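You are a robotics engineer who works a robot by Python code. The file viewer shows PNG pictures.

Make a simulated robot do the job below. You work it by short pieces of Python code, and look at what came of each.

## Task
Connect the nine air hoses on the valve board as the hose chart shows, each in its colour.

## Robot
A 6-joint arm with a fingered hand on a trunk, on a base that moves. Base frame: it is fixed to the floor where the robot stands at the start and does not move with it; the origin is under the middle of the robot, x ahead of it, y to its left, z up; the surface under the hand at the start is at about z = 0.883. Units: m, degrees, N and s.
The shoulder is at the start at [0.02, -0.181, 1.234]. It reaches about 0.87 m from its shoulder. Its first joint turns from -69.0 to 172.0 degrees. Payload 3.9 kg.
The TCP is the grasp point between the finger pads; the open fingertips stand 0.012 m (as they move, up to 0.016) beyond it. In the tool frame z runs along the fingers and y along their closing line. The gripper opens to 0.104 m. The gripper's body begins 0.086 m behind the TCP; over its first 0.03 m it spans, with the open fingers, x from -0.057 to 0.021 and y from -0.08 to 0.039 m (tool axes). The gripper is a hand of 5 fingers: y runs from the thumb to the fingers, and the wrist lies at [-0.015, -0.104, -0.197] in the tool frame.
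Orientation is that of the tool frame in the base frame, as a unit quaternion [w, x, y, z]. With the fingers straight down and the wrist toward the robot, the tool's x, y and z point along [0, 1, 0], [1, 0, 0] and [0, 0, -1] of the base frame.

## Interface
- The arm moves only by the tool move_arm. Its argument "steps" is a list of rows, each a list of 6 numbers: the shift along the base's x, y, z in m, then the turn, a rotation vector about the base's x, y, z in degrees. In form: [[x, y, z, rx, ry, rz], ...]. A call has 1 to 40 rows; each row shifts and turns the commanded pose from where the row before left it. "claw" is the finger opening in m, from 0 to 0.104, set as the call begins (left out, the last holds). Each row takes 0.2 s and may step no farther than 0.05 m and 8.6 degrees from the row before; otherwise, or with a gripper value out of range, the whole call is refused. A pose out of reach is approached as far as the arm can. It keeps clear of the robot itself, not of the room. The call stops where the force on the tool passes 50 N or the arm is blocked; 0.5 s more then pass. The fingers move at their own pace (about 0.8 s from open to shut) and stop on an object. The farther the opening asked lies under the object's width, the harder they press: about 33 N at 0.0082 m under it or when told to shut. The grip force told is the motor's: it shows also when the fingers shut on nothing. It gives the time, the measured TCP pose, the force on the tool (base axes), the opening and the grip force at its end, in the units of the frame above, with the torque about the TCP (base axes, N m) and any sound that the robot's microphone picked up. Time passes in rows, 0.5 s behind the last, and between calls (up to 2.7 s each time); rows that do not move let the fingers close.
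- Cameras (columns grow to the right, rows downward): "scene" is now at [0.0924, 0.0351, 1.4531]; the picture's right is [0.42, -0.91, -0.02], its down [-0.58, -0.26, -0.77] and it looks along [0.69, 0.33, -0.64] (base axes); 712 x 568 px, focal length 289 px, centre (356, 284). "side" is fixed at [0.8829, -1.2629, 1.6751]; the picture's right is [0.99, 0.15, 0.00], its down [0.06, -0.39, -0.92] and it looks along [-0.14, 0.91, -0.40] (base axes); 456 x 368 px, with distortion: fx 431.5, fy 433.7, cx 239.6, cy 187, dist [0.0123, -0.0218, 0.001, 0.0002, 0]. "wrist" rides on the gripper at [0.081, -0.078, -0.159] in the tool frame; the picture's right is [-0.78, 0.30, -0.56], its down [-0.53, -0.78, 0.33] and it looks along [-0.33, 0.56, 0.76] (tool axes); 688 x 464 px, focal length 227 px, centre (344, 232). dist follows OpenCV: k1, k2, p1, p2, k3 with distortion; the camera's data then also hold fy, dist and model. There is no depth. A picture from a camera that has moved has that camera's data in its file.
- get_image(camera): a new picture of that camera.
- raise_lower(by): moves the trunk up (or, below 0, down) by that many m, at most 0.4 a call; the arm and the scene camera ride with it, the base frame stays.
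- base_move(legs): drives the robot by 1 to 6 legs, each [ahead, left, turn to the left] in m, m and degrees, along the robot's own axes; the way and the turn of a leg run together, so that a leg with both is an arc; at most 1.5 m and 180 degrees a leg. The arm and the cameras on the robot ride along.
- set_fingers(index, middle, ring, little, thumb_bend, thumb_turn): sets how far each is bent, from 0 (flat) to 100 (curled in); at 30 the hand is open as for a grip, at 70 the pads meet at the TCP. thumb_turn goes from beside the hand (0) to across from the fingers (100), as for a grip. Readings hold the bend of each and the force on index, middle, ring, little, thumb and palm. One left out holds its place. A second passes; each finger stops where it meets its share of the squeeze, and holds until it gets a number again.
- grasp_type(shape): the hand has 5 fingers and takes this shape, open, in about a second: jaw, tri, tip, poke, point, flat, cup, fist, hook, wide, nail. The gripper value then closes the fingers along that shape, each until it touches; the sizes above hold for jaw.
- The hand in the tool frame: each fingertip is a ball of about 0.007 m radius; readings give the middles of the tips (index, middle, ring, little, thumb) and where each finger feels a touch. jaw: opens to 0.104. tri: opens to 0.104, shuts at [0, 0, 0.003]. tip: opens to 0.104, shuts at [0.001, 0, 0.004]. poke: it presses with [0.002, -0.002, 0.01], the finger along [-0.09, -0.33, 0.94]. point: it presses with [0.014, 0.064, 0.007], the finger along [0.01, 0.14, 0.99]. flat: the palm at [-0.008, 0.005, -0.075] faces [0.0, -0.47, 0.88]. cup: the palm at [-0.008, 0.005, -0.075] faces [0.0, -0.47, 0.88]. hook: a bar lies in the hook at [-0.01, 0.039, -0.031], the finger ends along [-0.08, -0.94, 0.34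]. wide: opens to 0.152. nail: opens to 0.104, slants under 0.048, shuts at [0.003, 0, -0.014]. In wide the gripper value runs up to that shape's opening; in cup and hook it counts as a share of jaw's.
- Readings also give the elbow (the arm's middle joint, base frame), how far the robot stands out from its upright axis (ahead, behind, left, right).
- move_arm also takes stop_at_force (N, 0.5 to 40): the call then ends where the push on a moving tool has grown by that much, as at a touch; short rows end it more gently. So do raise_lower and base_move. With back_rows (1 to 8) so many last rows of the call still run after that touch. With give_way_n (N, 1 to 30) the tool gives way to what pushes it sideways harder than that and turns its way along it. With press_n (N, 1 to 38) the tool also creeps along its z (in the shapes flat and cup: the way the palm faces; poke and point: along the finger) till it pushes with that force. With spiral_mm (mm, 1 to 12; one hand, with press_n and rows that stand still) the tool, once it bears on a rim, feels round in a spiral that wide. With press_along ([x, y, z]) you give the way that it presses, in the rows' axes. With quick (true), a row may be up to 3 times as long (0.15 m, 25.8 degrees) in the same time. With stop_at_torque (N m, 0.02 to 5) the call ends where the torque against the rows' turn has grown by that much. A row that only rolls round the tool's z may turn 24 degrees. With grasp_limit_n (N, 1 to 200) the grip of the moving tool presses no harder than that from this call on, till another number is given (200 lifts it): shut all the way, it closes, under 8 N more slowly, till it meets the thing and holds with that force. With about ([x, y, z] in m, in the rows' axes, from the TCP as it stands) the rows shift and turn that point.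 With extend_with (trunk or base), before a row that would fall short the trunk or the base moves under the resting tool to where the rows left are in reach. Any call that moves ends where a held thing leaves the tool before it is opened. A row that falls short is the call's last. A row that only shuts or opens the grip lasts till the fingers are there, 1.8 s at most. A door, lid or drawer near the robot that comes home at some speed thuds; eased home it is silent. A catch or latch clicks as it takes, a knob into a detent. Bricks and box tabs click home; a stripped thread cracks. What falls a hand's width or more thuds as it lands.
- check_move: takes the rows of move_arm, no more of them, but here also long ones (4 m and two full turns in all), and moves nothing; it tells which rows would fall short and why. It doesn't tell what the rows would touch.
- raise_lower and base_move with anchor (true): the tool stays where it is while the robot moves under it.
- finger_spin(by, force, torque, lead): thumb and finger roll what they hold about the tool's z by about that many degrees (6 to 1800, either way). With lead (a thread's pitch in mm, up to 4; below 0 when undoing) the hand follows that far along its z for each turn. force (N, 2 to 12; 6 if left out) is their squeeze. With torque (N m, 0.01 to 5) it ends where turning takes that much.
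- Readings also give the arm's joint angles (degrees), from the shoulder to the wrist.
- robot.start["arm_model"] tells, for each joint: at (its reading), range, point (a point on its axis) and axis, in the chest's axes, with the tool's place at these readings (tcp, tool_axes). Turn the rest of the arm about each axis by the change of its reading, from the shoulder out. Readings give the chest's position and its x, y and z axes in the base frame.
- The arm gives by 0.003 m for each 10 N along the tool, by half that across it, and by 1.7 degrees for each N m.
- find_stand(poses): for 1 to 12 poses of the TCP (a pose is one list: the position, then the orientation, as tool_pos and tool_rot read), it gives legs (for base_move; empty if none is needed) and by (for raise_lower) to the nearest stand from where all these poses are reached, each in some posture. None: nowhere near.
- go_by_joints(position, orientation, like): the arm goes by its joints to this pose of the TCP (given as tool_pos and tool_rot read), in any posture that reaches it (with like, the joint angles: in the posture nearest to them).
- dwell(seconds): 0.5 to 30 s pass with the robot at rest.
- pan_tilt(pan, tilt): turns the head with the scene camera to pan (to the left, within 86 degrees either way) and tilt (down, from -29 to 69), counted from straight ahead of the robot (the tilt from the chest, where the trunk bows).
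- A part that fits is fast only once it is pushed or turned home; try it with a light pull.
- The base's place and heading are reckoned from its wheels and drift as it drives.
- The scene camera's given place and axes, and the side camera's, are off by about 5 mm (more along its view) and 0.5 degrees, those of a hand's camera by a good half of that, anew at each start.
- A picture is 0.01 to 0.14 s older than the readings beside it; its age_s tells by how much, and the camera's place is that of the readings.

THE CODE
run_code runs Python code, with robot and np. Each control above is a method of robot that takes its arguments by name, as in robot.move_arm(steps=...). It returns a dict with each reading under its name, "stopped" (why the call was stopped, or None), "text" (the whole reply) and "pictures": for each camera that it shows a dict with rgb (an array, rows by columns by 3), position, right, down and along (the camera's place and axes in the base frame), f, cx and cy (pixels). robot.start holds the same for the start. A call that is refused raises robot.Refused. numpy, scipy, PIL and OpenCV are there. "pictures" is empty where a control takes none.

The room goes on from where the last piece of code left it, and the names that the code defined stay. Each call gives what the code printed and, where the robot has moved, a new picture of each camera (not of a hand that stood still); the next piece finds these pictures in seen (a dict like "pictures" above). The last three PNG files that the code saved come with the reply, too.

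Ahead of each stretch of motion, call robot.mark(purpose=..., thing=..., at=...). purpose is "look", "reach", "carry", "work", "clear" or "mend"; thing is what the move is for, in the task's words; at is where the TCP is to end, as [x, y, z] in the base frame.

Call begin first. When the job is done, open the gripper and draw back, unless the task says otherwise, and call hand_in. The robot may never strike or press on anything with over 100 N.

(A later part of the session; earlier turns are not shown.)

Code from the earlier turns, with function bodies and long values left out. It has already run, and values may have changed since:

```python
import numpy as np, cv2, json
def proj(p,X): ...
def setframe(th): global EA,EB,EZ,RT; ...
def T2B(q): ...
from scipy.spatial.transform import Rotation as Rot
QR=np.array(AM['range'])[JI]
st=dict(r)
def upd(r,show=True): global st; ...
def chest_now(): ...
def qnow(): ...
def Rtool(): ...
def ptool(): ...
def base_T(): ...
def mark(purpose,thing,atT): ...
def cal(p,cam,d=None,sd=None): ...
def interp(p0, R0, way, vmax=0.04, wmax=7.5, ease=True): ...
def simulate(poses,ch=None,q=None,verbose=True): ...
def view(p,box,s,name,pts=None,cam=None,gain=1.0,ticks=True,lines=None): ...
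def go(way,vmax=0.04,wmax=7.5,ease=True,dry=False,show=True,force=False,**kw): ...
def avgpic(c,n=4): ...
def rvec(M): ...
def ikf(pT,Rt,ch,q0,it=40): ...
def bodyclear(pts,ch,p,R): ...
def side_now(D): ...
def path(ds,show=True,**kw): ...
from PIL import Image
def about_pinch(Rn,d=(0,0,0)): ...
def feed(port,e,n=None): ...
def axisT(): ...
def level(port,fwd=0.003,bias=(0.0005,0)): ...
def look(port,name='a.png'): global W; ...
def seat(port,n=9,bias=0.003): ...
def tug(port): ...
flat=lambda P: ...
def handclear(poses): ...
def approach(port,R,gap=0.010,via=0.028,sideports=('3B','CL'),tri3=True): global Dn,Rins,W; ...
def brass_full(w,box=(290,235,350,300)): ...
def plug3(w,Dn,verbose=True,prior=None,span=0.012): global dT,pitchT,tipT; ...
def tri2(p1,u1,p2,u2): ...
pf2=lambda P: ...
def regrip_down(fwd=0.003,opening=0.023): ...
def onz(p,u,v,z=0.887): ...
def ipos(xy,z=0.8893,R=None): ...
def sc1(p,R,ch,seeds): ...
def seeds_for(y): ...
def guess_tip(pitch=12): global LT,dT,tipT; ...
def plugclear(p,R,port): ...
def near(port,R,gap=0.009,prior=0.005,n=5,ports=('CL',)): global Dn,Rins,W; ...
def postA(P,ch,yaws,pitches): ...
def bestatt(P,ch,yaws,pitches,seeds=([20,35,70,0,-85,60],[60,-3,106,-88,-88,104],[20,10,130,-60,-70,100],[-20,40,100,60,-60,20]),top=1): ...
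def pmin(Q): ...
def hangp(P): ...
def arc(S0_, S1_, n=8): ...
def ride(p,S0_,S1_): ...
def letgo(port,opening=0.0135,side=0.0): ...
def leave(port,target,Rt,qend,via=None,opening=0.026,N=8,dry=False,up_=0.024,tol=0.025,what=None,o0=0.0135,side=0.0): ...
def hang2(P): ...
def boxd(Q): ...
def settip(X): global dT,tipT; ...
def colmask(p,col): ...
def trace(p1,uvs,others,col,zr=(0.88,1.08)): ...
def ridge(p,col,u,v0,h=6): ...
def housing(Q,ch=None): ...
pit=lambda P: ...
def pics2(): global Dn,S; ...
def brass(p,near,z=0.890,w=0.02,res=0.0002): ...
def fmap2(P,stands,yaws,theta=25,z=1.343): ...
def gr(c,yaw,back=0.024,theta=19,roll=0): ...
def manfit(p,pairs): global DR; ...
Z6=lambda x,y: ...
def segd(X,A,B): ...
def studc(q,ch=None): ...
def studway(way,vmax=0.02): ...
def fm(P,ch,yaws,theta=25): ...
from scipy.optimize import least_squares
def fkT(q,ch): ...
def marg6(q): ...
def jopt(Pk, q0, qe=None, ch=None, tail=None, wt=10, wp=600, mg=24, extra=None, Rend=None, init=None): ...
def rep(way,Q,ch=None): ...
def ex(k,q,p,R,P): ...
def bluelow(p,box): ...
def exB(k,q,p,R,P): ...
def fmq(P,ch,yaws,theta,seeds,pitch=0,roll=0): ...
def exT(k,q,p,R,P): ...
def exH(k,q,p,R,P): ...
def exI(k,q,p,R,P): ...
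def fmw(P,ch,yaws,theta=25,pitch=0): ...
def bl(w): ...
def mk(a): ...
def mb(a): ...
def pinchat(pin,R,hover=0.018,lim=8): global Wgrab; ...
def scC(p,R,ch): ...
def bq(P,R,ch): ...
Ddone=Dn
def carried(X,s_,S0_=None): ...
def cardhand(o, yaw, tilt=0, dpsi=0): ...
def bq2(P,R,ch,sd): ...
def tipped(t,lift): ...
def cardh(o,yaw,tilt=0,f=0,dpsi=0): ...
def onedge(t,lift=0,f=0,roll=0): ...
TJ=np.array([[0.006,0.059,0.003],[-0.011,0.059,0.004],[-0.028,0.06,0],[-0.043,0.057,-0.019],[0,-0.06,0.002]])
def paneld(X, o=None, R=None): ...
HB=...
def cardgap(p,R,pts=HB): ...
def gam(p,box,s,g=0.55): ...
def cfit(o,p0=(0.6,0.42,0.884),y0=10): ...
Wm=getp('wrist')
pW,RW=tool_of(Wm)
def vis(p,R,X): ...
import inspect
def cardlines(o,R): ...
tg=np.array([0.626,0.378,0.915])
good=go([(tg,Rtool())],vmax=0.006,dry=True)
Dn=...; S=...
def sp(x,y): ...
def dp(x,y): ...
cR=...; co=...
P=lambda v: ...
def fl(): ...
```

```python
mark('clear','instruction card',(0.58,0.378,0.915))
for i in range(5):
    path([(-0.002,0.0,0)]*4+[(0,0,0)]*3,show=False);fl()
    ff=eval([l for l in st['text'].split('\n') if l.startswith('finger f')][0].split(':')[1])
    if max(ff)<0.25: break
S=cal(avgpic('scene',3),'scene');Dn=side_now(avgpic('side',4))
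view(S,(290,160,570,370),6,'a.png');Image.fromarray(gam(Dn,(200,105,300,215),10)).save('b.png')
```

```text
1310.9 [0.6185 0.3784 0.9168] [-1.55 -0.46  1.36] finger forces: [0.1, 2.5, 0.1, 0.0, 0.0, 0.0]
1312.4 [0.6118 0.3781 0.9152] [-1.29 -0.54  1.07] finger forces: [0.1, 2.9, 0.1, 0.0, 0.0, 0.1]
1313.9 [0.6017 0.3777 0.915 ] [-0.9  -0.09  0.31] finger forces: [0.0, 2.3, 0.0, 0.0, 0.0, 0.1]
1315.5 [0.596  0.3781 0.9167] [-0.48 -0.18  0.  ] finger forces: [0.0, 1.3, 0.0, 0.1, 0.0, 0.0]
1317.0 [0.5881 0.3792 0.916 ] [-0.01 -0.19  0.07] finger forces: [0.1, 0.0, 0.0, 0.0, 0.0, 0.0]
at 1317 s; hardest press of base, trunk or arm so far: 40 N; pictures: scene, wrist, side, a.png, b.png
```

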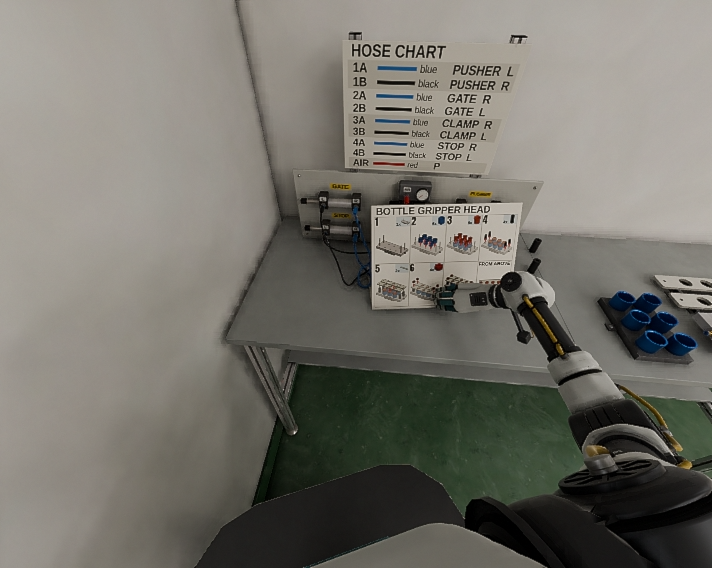

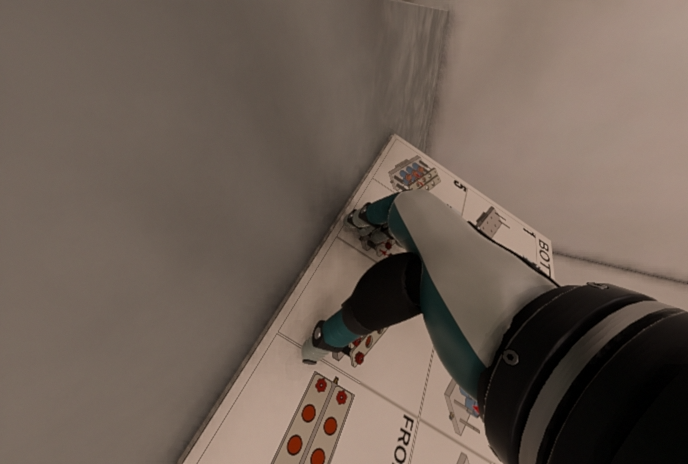

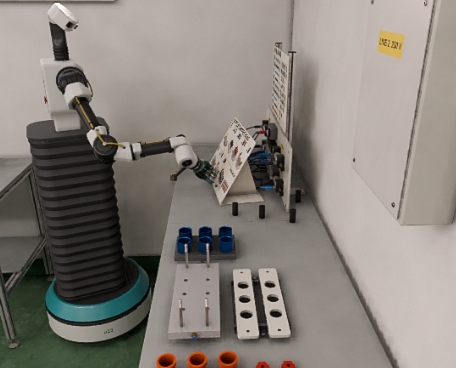

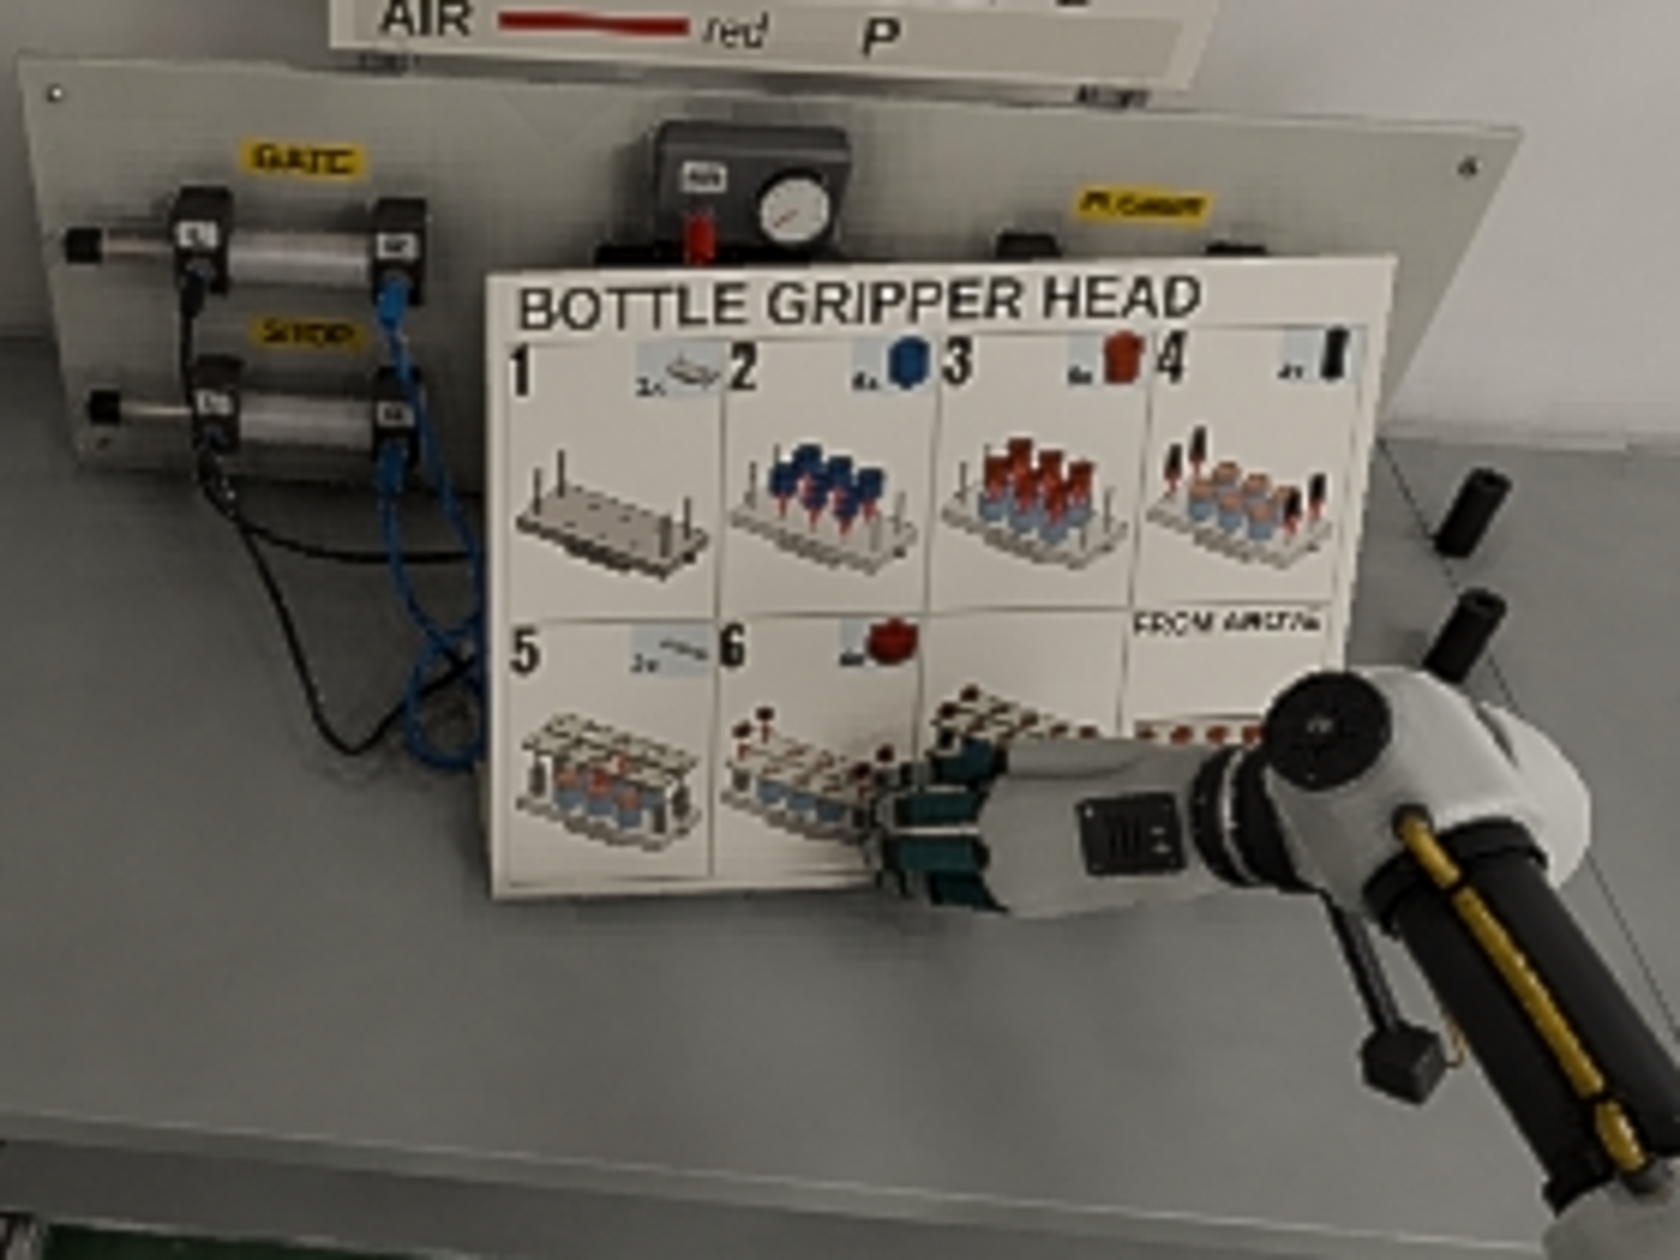

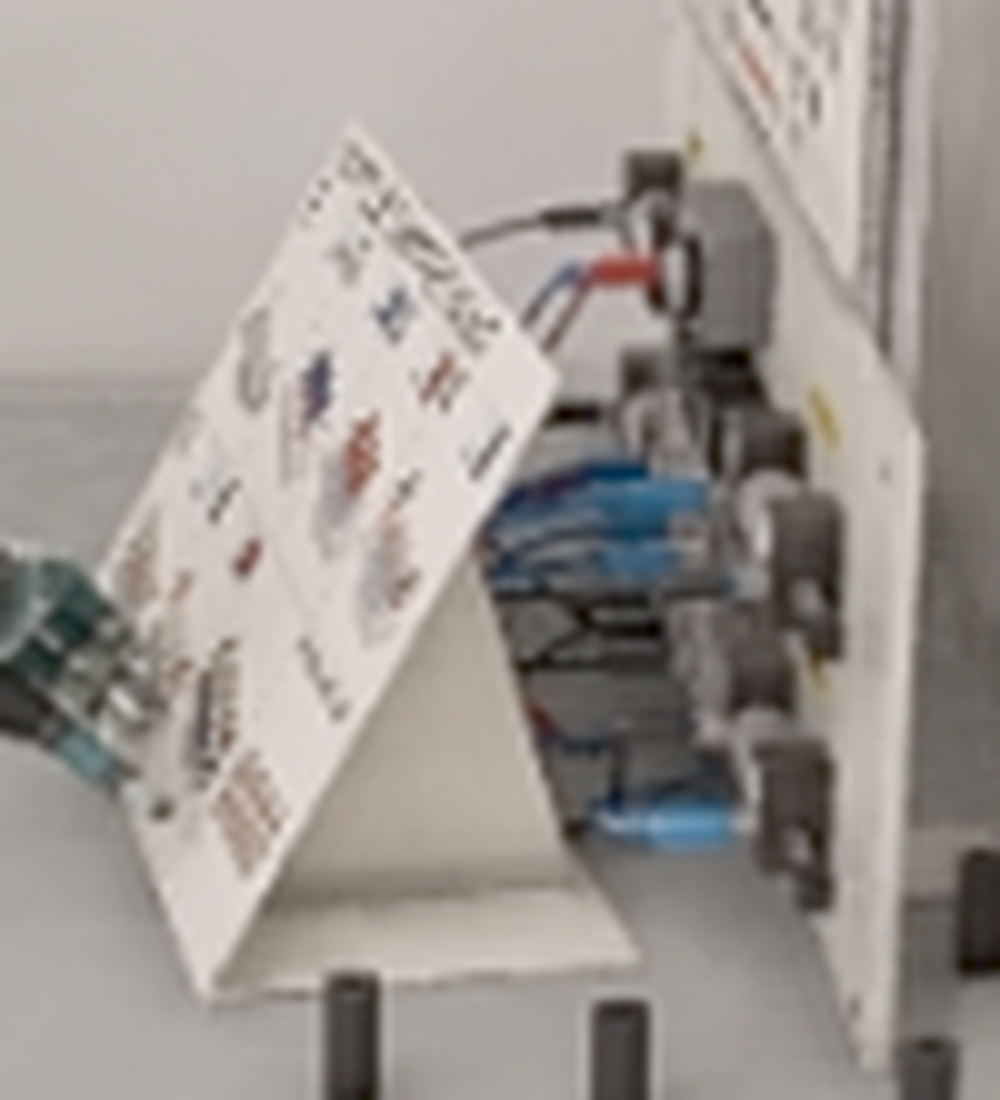

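```python
co,cR=cfit([(S,'TL',*sp(488,273)),(S,'TR',*sp(1396,255)),(S,'BL',*sp(493,899)),(Dn,'TL',*dp(353,122)),(Dn,'TR',*dp(561,380)),(Dn,'BR',*dp(207,998)),(Dn,'KR',*dp(641,960))])
print(paneld(ptool()+TJ@Rtool().T))
S_free1,D_free1=S,Dn
```

```text
res [ 0.3  0.4 -0.3 -0.   0.1 -0.5 -0.2  0.1  0.   0.2 -0.1  0.  -0.3 -0.5]
[0.5865 0.4204 0.8836] [ 8.6 -0.4  0.1]
   front [-36. -19.  -1.] 41
   com [-37.  -4.  -0.] 38
   foot centre [-37.  -1.  -0.] 37
   top [-39.   9.   0.] 40
(array([0.0155, 0.01  , 0.0094, 0.0239, 0.0183]), array([0.011 , 0.027 , 0.0441, 0.0638, 0.0343]))
at 1317 s; hardest press of base, trunk or arm so far: 40 N; pictures: none, as the robot has not moved
```

```python
W0=avgpic('wrist',4);S0_=avgpic('scene',4);D0_=avgpic('side',4)
upd(robot.dwell(seconds=15),False);fl()
W1=avgpic('wrist',4);S1_=avgpic('scene',4);D1_=avgpic('side',4)
def shift(A,B,box):
    a=cv2.cvtColor(A['rgb'],cv2.COLOR_RGB2GRAY)[box[1]:box[3],box[0]:box[2]].astype(np.float32);b=cv2.cvtColor(B['rgb'],cv2.COLOR_RGB2GRAY)[box[1]:box[3],box[0]:box[2]].astype(np.float32)
    w=np.eye(2,3,dtype=np.float32)
    cc,w=cv2.findTransformECC(a,b,w,cv2.MOTION_TRANSLATION,(3,200,1e-6),None,3);return w[:,2].round(2),round(cc,3)
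print('wrist card L',shift(W0,W1,(385,150,445,190)),'card R',shift(W0,W1,(270,380,370,460)))
print('scene card L',shift(S0_,S1_,(374,207,430,280)),'card R',shift(S0_,S1_,(460,205,515,265)),'chart',shift(S0_,S1_,(350,45,500,165)))
print('side card',shift(D0_,D1_,(222,120,250,180)))
```

```text
1332.0 [0.5882 0.3793 0.9159] [-0.03  0.02 -0.04] finger forces: [0.1, 0.0, 0.0, 0.0, 0.0, 0.0]
wrist card L (array([0.01, 0.05], dtype=float32), 0.998) card R (array([0.09, 0.21], dtype=float32), 0.995)
scene card L (array([-0., -0.], dtype=float32), 1.0) card R (array([-0.01, -0.  ], dtype=float32), 1.0) chart (array([-0.01,  0.01], dtype=float32), 1.0)
side card (array([-0., -0.], dtype=float32), 1.0)
at 1332 s; hardest press of base, trunk or arm so far: 40 N; pictures: scene, wrist, side
```

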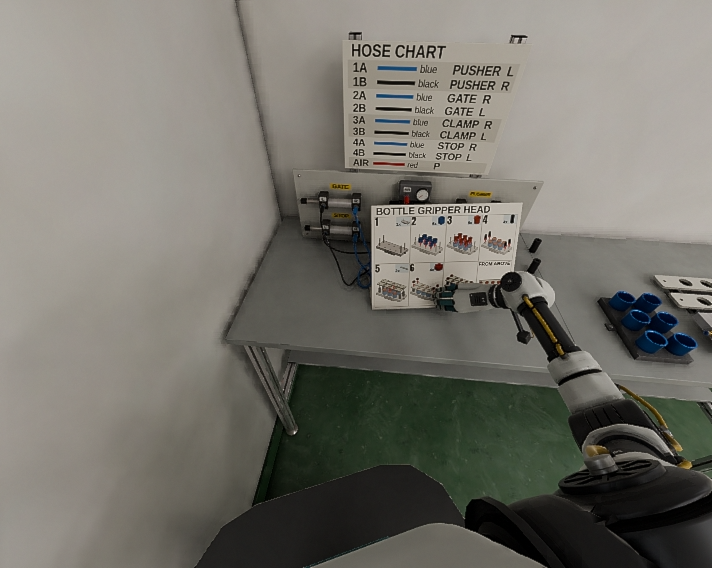

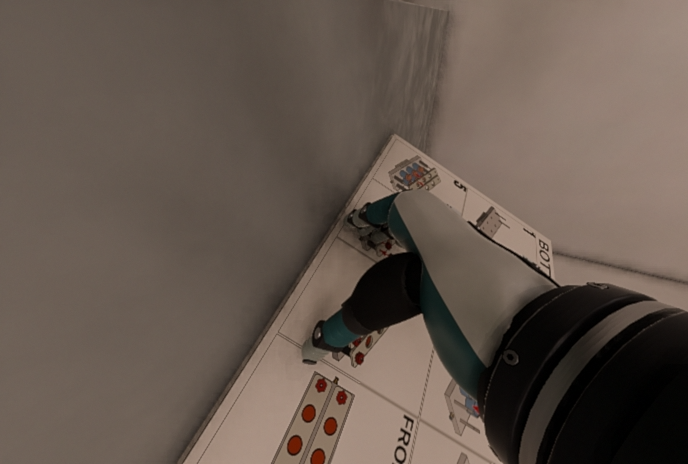

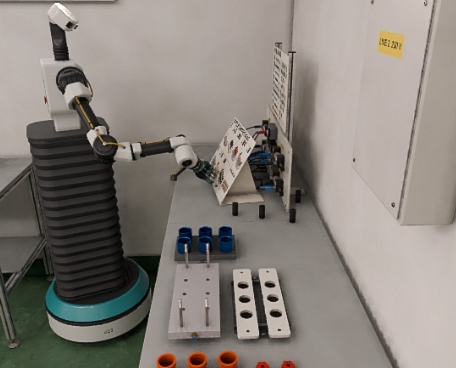

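```python
Dn=avgpic('side',16)
box=(245,120,290,200)
A=gam(Ddone,box,14,0.6);B=gam(Dn,box,14,0.6)
Image.fromarray(np.hstack([A,B])).save('a.png')
Ds=side_now(Dn)
ports={'GR':(0.705,1.049),'SR':(0.705,0.939),'P':(0.625,0.964),'1A':(0.579,.989),'1B':(0.579,.939),'2A':(0.535,.989),'2B':(0.535,.939),'3A':(0.491,.989),'3B':(0.491,.939),'4A':(0.447,.989),'4B':(0.447,.939),'AIR':(0.546,1.099),'PL':(0.365,1.049),'CL':(0.365,.939),'PR':(0.255,1.049),'CR':(0.255,.939)}
B2=B.copy()
for k,(b,z) in ports.items():
    u=(proj(Ds,T2B(np.array([[0.812,b,z],[0.85,b,z]])))+0.5-box[:2])*14
    cv2.line(B2,tuple(int(v) for v in u[0]),tuple(int(v) for v in u[1]),(0,255,0),1);cv2.putText(B2,k,(int(u[1,0])+3,int(u[1,1])+4),0,0.5,(255,255,0),1)
df=np.clip(np.abs(A.astype(int)-B.astype(int))*3,0,255).astype(np.uint8)
Image.fromarray(np.hstack([B2,df])).save('b.png')
```

```text
at 1332 s; hardest press of base, trunk or arm so far: 40 N; pictures: a.png, b.png
```

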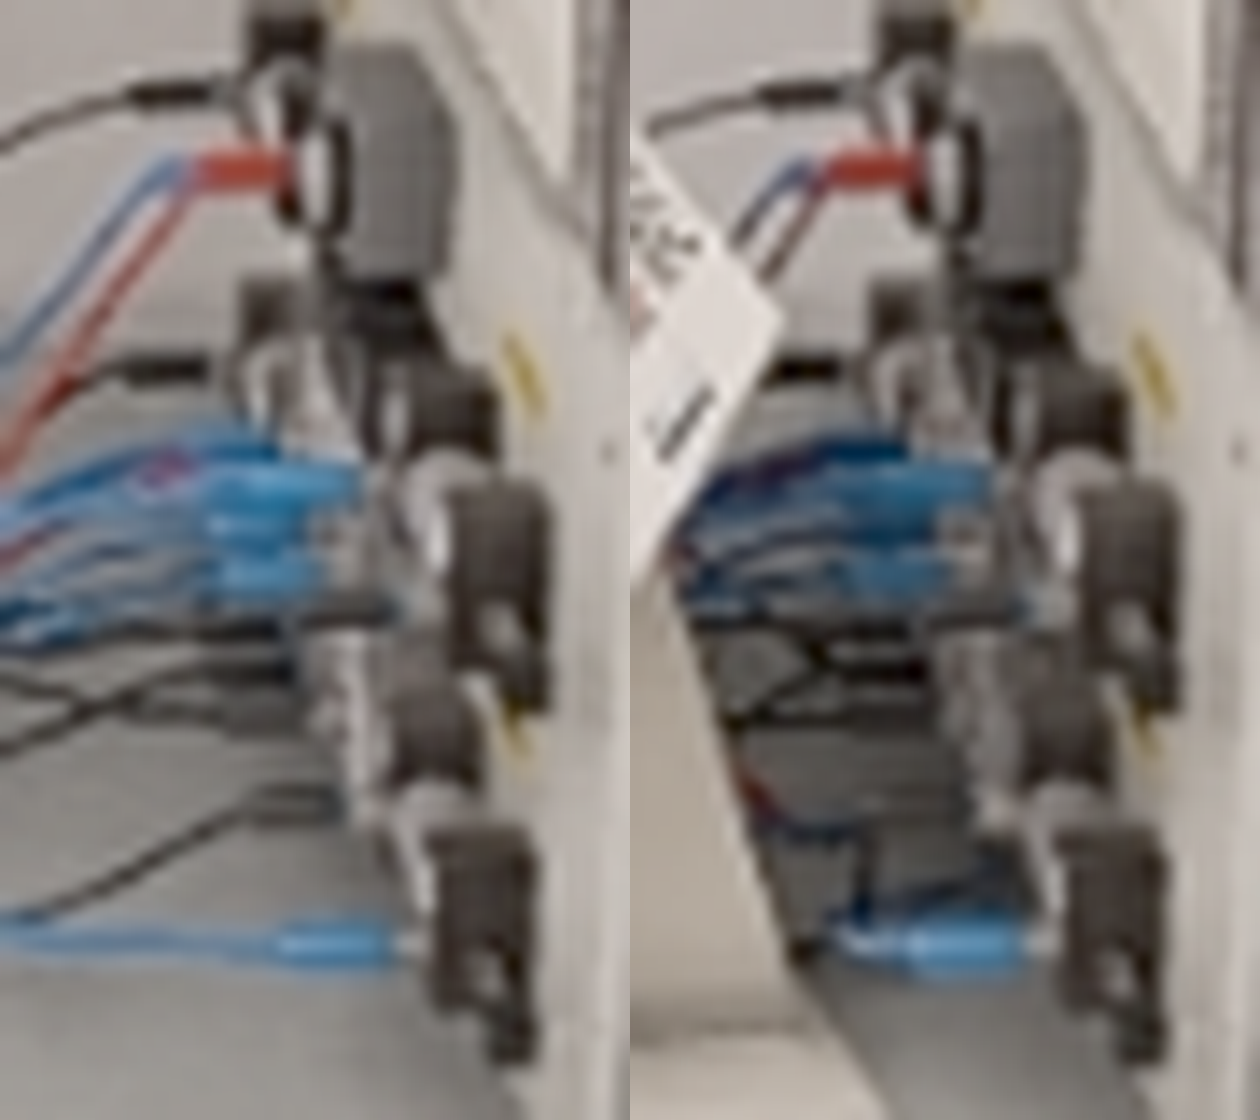

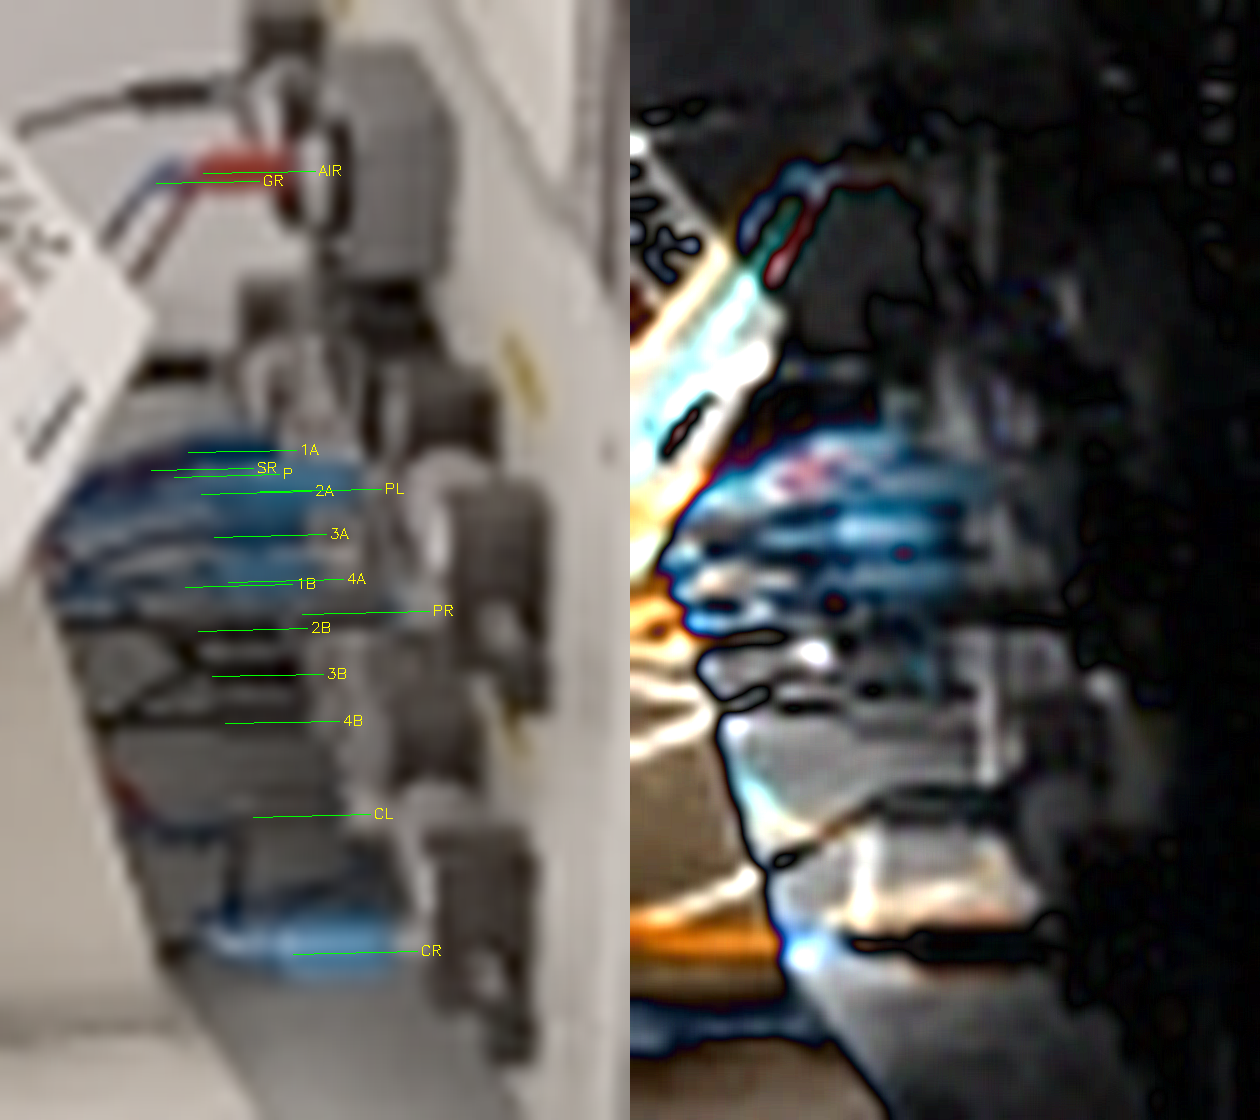

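```python
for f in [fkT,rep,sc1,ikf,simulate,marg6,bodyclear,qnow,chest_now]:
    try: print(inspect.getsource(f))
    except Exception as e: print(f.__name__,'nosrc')
print(HB.shape,HB.min(0),HB.max(0)); print(pW,RW, Wm['position'])
print(qnow(),base_T())
```

```text
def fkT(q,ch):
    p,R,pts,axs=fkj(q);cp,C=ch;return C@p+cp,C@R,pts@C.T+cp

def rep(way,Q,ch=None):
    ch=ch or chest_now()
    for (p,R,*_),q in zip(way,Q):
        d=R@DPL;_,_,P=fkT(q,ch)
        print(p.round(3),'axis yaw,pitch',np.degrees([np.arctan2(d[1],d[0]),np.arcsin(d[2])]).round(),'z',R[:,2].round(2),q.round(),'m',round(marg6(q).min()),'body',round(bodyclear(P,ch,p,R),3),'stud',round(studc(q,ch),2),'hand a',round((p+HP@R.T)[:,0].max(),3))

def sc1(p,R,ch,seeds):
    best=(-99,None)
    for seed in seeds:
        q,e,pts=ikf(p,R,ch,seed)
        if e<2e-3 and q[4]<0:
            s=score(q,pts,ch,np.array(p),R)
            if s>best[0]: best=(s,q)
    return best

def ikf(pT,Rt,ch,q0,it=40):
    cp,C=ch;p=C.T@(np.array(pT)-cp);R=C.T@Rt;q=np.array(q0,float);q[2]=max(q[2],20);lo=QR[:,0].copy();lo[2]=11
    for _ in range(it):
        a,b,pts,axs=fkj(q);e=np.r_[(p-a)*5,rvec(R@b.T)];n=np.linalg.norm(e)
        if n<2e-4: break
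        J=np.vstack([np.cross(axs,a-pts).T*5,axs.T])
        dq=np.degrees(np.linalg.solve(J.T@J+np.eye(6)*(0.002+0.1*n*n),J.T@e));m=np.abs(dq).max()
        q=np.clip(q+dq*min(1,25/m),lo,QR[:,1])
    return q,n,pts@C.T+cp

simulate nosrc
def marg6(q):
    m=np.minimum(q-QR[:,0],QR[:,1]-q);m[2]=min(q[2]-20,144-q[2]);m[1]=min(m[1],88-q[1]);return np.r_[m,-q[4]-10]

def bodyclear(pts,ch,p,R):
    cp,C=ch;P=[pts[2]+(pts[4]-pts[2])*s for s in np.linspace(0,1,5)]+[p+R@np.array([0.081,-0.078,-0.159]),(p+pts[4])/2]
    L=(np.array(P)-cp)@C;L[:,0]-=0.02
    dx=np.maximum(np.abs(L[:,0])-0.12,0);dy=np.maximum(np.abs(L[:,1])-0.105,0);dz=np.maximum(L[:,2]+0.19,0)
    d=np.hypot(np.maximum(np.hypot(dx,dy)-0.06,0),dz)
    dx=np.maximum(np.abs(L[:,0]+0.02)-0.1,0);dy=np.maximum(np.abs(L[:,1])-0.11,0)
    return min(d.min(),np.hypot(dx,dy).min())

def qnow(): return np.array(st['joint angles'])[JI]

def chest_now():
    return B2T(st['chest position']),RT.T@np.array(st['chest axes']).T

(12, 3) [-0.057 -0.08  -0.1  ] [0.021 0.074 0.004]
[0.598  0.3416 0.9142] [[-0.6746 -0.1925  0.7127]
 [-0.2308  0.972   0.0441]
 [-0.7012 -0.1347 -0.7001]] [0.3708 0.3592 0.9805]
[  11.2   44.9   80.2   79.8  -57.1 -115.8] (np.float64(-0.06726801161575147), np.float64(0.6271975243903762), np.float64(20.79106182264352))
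at 1332 s; hardest press of base, trunk or arm so far: 40 N; pictures: none, as the robot has not moved
```

```python
ch=chest_now();q0=qnow()
hid=['P','1A','1B','2A','2B','3A','3B','4A','4B','PL','CL','PR','CR']
XP=np.array([[0.832,ports[k][0],ports[k][1]] for k in hid])
CAMT=np.array([0.081,-0.078,-0.159])
def occl(c,X):
    # ray from c to X through the card panel?
    dc,hc=paneld(c);dx,hx=paneld(X);t=dc/(dc-dx);Y=c+(X-c)*t[:,None];L=(Y-co)@cR;h=L[:,0]*.5+L[:,2]*.866
    return (t>0)&(t<1)&(h<0.306)&(np.abs(L[:,1])<0.213)
def carddist(X):
    d,h=paneld(X);L=(X-co)@cR
    return np.sqrt(d**2+np.maximum(h-0.303,0)**2+np.maximum(np.abs(L[:,1])-0.21,0)**2)
HALL=np.vstack([TJ,HB,[CAMT]])
def clear(q):
    p,R,P=fkT(q,ch);H=p+HALL@R.T
    W=np.array([P[2]+(P[4]-P[2])*s for s in np.linspace(0,1,6)]+[P[5],(P[5]+p)/2])
    return min(carddist(H).min()-0.015,carddist(W).min()-0.055,0.885-H[:,0].max()-0.015,0.885-W[:,0].max()-0.055,H[:,2].min()-0.88-0.015),p,R,P,H
rng=np.random.default_rng(0);res=[]
lo=np.array([-20,10,25,-120,-120,-170]);hi=np.array([110,64,100,170,-15,170]);print(QR)
import time;t0=time.time()
while time.time()-t0<40:
    q=rng.uniform(lo,hi)
    if marg6(q).min()<4: continue
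    p,R,P=fkT(q,ch);c=p+R@CAMT
    if c[0]<0.6 or c[2]<1.1: continue
    cl,p,R,P,H=clear(q)
    if cl<0.035 or H[:,2].min()<1.17: continue
    v=vis(p,R,XP)&~occl(c,XP)
    if v.sum()>=6: res.append((v.sum(),np.abs(q-q0).max(),q,c,p,cl,v))
print(len(res))
res.sort(key=lambda r:(-r[0],r[1]))
for r in res[:15]: print(r[0],round(r[1]),r[2].round(),'cam',r[3].round(2),'tcp',r[4].round(2),round(r[5],3),[k for k,v in zip(hid,r[6]) if not v])
```

```text
[[ -66.  170.]
 [ -23.  147.]
 [   2.  144.]
 [-164.  164.]
 [-115.  115.]
 [-172.  172.]]
1325
13 64 [  75.   24.   57.  136.  -56. -158.] cam [0.63 0.59 1.41] tcp [0.65 0.64 1.6 ] 0.169 []
13 67 [  78.   14.   53.  116.  -54. -161.] cam [0.64 0.66 1.39] tcp [0.68 0.74 1.57] 0.151 []
13 68 [  79.   22.   39.  139.  -67. -163.] cam [0.65 0.6  1.36] tcp [0.68 0.65 1.55] 0.142 []
13 69 [  80.   16.   51.  118.  -49. -141.] cam [0.62 0.65 1.42] tcp [0.69 0.71 1.58] 0.138 []
13 72 [  83.   16.   57.  132.  -34. -153.] cam [0.61 0.66 1.51] tcp [0.67 0.66 1.69] 0.161 []
13 78 [  90.   18.   65.   71.  -19. -119.] cam [0.62 0.54 1.59] tcp [0.68 0.53 1.77] 0.167 []
13 80 [  91.   17.   53.   99.  -46. -140.] cam [0.62 0.59 1.53] tcp [0.68 0.66 1.7 ] 0.153 []
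13 81 [  92.   11.   33.  130.  -64. -156.] cam [0.6  0.7  1.46] tcp [0.63 0.77 1.65] 0.189 []
13 84 [  95.   17.   42.  112.  -55. -137.] cam [0.61 0.61 1.52] tcp [0.66 0.69 1.69] 0.164 []
13 90 [ 101.   23.   41.  102.  -20. -148.] cam [0.66 0.5  1.59] tcp [0.74 0.47 1.77] 0.116 []
13 90 [ 102.   36.   42.  109.  -38. -130.] cam [0.61 0.4  1.59] tcp [0.7  0.39 1.77] 0.148 []
13 90 [ 102.   29.   29.  124.  -24. -167.] cam [0.68 0.46 1.54] tcp [0.77 0.41 1.71] 0.087 []
13 92 [ 103.   25.   34.  116.  -50. -145.] cam [0.62 0.52 1.57] tcp [0.68 0.56 1.76] 0.148 []
13 97 [ 108.   41.   32.  114.  -30. -130.] cam [0.61 0.34 1.61] tcp [0.7  0.27 1.77] 0.144 []
13 97 [ 108.   14.   39.   56.  -27. -113.] cam [0.61 0.54 1.64] tcp [0.72 0.55 1.8 ] 0.14 []
at 1332 s; hardest press of base, trunk or arm so far: 40 N; pictures: none, as the robot has not moved
```

```python
ALG=np.array([-0.33,0.56,0.76])
def vis2(p,R,X): return vis(p,R,X)&((X-(p+R@CAMT))@(R@ALG)>0.05)
res=[];t0=time.time()
while time.time()-t0<50:
    q=rng.uniform(lo,hi)
    if marg6(q).min()<4: continue
    p,R,P=fkT(q,ch);c=p+R@CAMT
    if c[0]<0.55 or c[2]<1.05: continue
    v=vis2(p,R,XP)
    if v.sum()<5: continue
    v&=~occl(c,XP)
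    if v.sum()<5: continue
    cl,p,R,P,H=clear(q)
    if cl<0.03 or H[:,2].min()<1.1: continue
    res.append((v.sum(),np.abs(q-q0).max(),q,c,p,cl,v))
print(len(res))
res.sort(key=lambda r:(-r[0],r[1]))
for r in res[:20]: print(r[0],round(r[1]),r[2].round(),'cam',r[3].round(2),'tcp',r[4].round(2),round(r[5],3),[k for k,v in zip(hid,r[6]) if not v])
```

```text
2237
13 99 [ 89.  12.  34.   6. -70. -17.] cam [0.61 0.59 1.45] tcp [0.76 0.54 1.34] 0.04 []
13 108 [ 91.  21.  31.  -7. -72.  -7.] cam [0.64 0.49 1.47] tcp [0.75 0.38 1.35] 0.055 []
13 119 [ 86.  12.  46. -15. -90.   4.] cam [0.61 0.58 1.49] tcp [0.7  0.47 1.36] 0.098 []
13 119 [ 81.  26.  41.  -3. -70.   4.] cam [0.65 0.45 1.43] tcp [0.76 0.34 1.31] 0.053 []
13 123 [ 88.  29.  46.  29. -70.   7.] cam [0.61 0.43 1.55] tcp [0.76 0.43 1.43] 0.054 []
13 127 [100.  12.  39. -14. -88.  11.] cam [0.59 0.57 1.62] tcp [0.7  0.47 1.48] 0.111 []
13 127 [ 87.  26.  29.   2. -69.  11.] cam [0.67 0.44 1.45] tcp [0.76 0.36 1.29] 0.046 []
13 128 [  94.   18.   42.  -17. -102.   12.] cam [0.61 0.5  1.55] tcp [0.65 0.39 1.4 ] 0.142 []
13 129 [ 90.  27.  31.   1. -62.  13.] cam [0.66 0.42 1.5 ] tcp [0.78 0.33 1.36] 0.039 []
13 130 [ 97.  37.  26.   7. -78.  15.] cam [0.63 0.3  1.52] tcp [0.71 0.25 1.35] 0.099 []
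13 130 [ 83.  16.  27. -22. -99.  15.] cam [0.66 0.52 1.36] tcp [0.65 0.39 1.22] 0.051 []
13 135 [ 98.  12.  29.  10. -60.  19.] cam [0.63 0.58 1.59] tcp [0.78 0.57 1.47] 0.037 []
13 136 [ 79.  17.  36. -19. -84.  20.] cam [0.67 0.53 1.38] tcp [0.71 0.4  1.24] 0.073 []
13 138 [ 87.  11.  51.  10. -74.  22.] cam [0.6  0.6  1.58] tcp [0.74 0.6  1.44] 0.071 []
13 139 [ 85.  13.  40. -23. -62.  23.] cam [0.66 0.57 1.5 ] tcp [0.78 0.45 1.4 ] 0.039 []
13 139 [ 69.  14.  56. -27. -83.  23.] cam [0.65 0.56 1.39] tcp [0.71 0.42 1.27] 0.097 []
13 141 [ 94.  15.  48.   2. -67.  25.] cam [0.6  0.54 1.63] tcp [0.75 0.5  1.52] 0.066 []
13 144 [  78.   13.   61.  -19. -101.   28.] cam [0.61 0.55 1.51] tcp [0.66 0.45 1.35] 0.14 []
13 144 [109.  32.  26.  -3. -91.  28.] cam [0.61 0.33 1.64] tcp [0.67 0.28 1.45] 0.143 []
13 145 [ 91.  15.  39. -20. -79.  29.] cam [0.65 0.53 1.55] tcp [0.74 0.43 1.41] 0.079 []
at 1332 s; hardest press of base, trunk or arm so far: 40 N; pictures: none, as the robot has not moved
```

```python
XQ=np.array([[0.80,ports[k][0],ports[k][1]] for k in hid])
def cost(q):
    cl,p,R,P,H=clear(q);c=p+R@CAMT
    v=(vis2(p,R,XP)&~occl(c,XP)).sum()+(vis2(p,R,XQ)&~occl(c,XQ)).sum()*0.7
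    d=np.linalg.norm(XP-c,axis=1).mean()
    return -v+d*12+max(0.06-cl,0)*200+np.linalg.norm(q-q0)*0.012+max(12-marg6(q).min(),0)*0.3
best=[]
for r in res[:400:20]:
    q=r[2].copy();c0=cost(q)
    for it in range(250):
        qq=q+rng.normal(0,1,6)*rng.choice([1,3,6]);c1=cost(qq)
        if c1<c0:q,c0=qq,c1
    best.append((c0,q))
best.sort(key=lambda b:b[0])
for c0,q in best[:6]:
    cl,p,R,P,H=clear(q);c=p+R@CAMT;print(round(c0,2),q.round(),'cam',c.round(3),'tcp',p.round(3),round(cl,3),(vis2(p,R,XP)&~occl(c,XP)).sum(),(vis2(p,R,XQ)&~occl(c,XQ)).sum())
qe=best[0][1]
```

```text
-14.2 [ 75.  24.  41. -14. -86.  39.] cam [0.693 0.443 1.395] tcp [0.707 0.343 1.229] 0.061 13 13
-14.04 [  76.   15.   37.  -29. -101.   67.] cam [0.714 0.495 1.377] tcp [0.67  0.404 1.211] 0.06 13 13
-13.72 [ 76.  33.  43.  63. -99.  67.] cam [0.702 0.377 1.43 ] tcp [0.669 0.511 1.293] 0.06 13 13
-13.68 [ 72.  30.  42.   6. -71.  31.] cam [0.681 0.397 1.391] tcp [0.749 0.328 1.222] 0.06 13 12
-13.61 [ 82.  18.  33.  -9. -86.  11.] cam [0.663 0.521 1.39 ] tcp [0.704 0.417 1.23 ] 0.061 13 12
-13.58 [ 80.  21.  36. -11. -81.  12.] cam [0.666 0.483 1.399] tcp [0.722 0.368 1.252] 0.074 13 12
at 1332 s; hardest press of base, trunk or arm so far: 40 N; pictures: none, as the robot has not moved
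```

```python
qe=np.array([77,22,39,-13,-84,26.])
cl,p,R,P,H=clear(qe);c=p+R@CAMT;print(cl,p,c,(vis2(p,R,XP)&~occl(c,XP)).sum(),(vis2(p,R,XQ)&~occl(c,XQ)).sum())
N=14
want=np.r_[0.02,0.04,0.055,[0.065]*(N-4)]
def resf(x):
    Q=np.vstack([q0,x.reshape(N-1,6),qe]);out=[(np.diff(Q,axis=0)*0.1).ravel(),(np.diff(Q,2,axis=0)*0.35).ravel()]
    for k in range(N-1):
        q=Q[k+1];cl,p,R,P,H=clear(q)
        out+=[[max(want[k]-cl,0)*400],np.clip(8-marg6(q),0,None)*0.6,[max(0.06-bodyclear(P,ch,p,R),0)*400]]
    return np.concatenate([np.atleast_1d(np.array(o,float)) for o in out])
s=least_squares(resf,np.linspace(q0,qe,N+1)[1:-1].ravel(),max_nfev=40,x_scale=10);Q=np.vstack([s.x.reshape(N-1,6),qe])
pa,Ra,_=fkT(q0,ch);dp_=ptool()-pa;dR=rvec(Rtool()@Ra.T);way=[]
for k,q in enumerate(Q):
    cl,p,R,P,H=clear(q);f=1-(k+1)/N;way.append((p+dp_*f,Rot.from_rotvec(dR*f).as_matrix()@R))
    print(q.round(),p.round(3),round(cl,3),'body',round(bodyclear(P,ch,p,R),3),'elbow',P[2].round(2))
print(go(way,dry=True))
```

```text
0.06626976110898398 [0.7118 0.36   1.232 ] [0.6818 0.4708 1.3893] 13 12
[  18.   47.   87.   78.  -63. -106.] [0.614 0.409 1.014] 0.019 body 0.256 elbow [0.19 0.27 1.14]
[ 25.  48.  91.  74. -68. -96.] [0.631 0.421 1.093] 0.04 body 0.26 elbow [0.21 0.27 1.15]
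[ 32.  48.  93.  70. -71. -85.] [0.644 0.419 1.154] 0.055 body 0.263 elbow [0.23 0.28 1.17]
[ 38.  47.  92.  64. -74. -75.] [0.656 0.408 1.198] 0.065 body 0.264 elbow [0.24 0.29 1.18]
[ 43.  46.  90.  58. -76. -65.] [0.667 0.393 1.227] 0.078 body 0.264 elbow [0.26 0.3  1.19]
[ 47.  44.  87.  51. -77. -55.] [0.678 0.376 1.245] 0.09 body 0.263 elbow [0.27 0.32 1.2 ]
[ 52.  42.  82.  44. -79. -45.] [0.688 0.361 1.253] 0.098 body 0.261 elbow [0.28 0.33 1.21]
[ 56.  39.  77.  36. -80. -35.] [0.696 0.349 1.255] 0.101 body 0.26 elbow [0.29 0.35 1.22]
[ 59.  36.  71.  28. -80. -25.] [0.703 0.341 1.252] 0.099 body 0.259 elbow [0.3  0.36 1.23]
[ 63.  34.  65.  20. -81. -14.] [0.708 0.338 1.247] 0.092 body 0.259 elbow [0.31 0.38 1.24]
[ 67.  31.  59.  12. -82.  -4.] [0.711 0.338 1.24 ] 0.085 body 0.26 elbow [0.32 0.4  1.26]
[ 70.  28.  52.   4. -83.   6.] [0.713 0.343 1.235] 0.076 body 0.263 elbow [0.33 0.42 1.27]
[ 74.  25.  46.  -5. -83.  16.] [0.713 0.35  1.231] 0.068 body 0.266 elbow [0.33 0.43 1.29]
[ 77.  22.  39. -13. -84.  26.] [0.712 0.36  1.232] 0.066 body 0.271 elbow [0.34 0.45 1.3 ]
rows 25 err 0.0 qmin [  13.   22.   39.  -13.  -84. -115.] qmax [ 77.  48.  92.  79. -58.  26.] qend [ 77.  22.  39. -13. -84.  26.] step 8.0 elbow minz 1.118 wrist max a,b 0.613 0.399
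    hand a<=0.772 (end 0.769) z>=0.925 b<=0.479 | cam a<=0.693
True
at 1332 s; hardest press of base, trunk or arm so far: 40 N; pictures: scene, wrist, side
```

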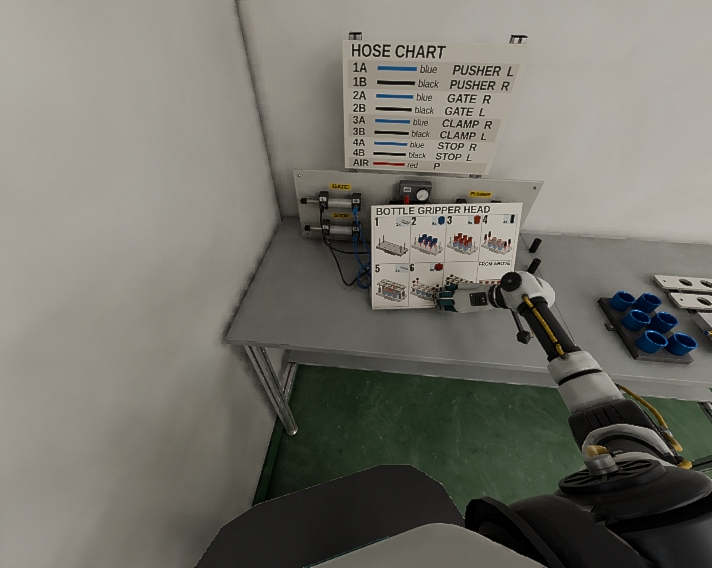

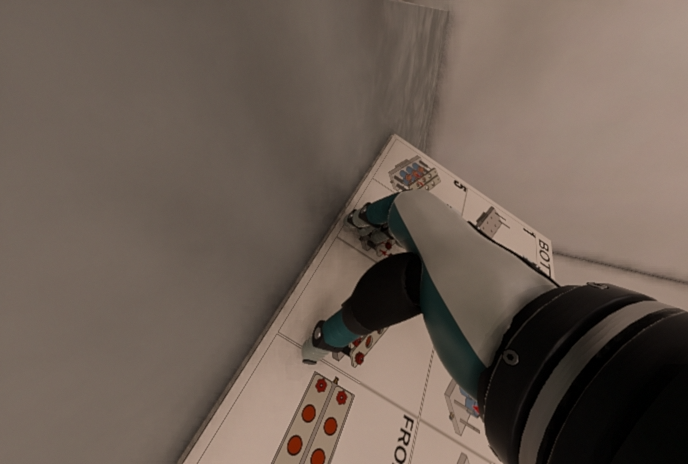

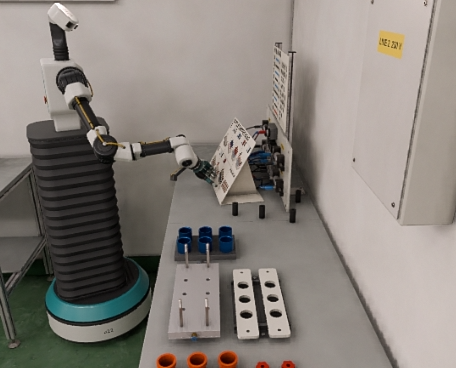

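```python
way2=[(ptool()+np.array([-0.012,0.004,0.03]),Rtool())]+[(p+np.array([-0.022,0,0])*max(0,1-k/6),R) for k,(p,R) in enumerate(way)]
poses=interp(ptool(),Rtool(),way2,vmax=0.04,wmax=7.5,ease=True)
print([round(float(carddist(p[0]+HALL@p[1].T).min()),3) for p in poses])
mark('look','air hoses behind the instruction card',way2[-1][0])
r=go(way2)
Wk=avgpic('wrist',6)
Image.fromarray(gam(Wk,(0,0,688,464),2,0.7)).save('a.png')
```

```text
[0.02, 0.037, 0.047, 0.055, 0.064, 0.072, 0.078, 0.083, 0.089, 0.095, 0.101, 0.106, 0.111, 0.113, 0.114, 0.113, 0.111, 0.108, 0.104, 0.099, 0.093, 0.088, 0.083, 0.082, 0.081]
rows 25 err 0.0 qmin [   9.   22.   39.  -13.  -84. -114.] qmax [ 77.  51.  96.  80. -57.  26.] qend [ 77.  22.  39. -13. -84.  26.] step 8.0 elbow minz 1.12 wrist max a,b 0.613 0.399
    hand a<=0.772 (end 0.769) z>=0.926 b<=0.479 | cam a<=0.693
t 1338.1 stop None T [0.7099 0.3613 1.2292] F [-0.0183  0.3157  0.    ] M [-0.0237  0.0271 -0.03  ] gap 0.0989 gf 0.1 ff [0.1, 0.0, 0.0, 0.1, 0.0, 0.0] q [75.1, 22.4, 0.0, 43.3, -11.9, -86.5, 25.6]
{"joints allow a turn about the tool's z of": [20.0, -50.0], 'hardest press of base, trunk or arm so far': '40 N', 'stops so far': 1}
at 1338 s; hardest press of base, trunk or arm so far: 40 N; pictures: scene, wrist, side, a.png
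```

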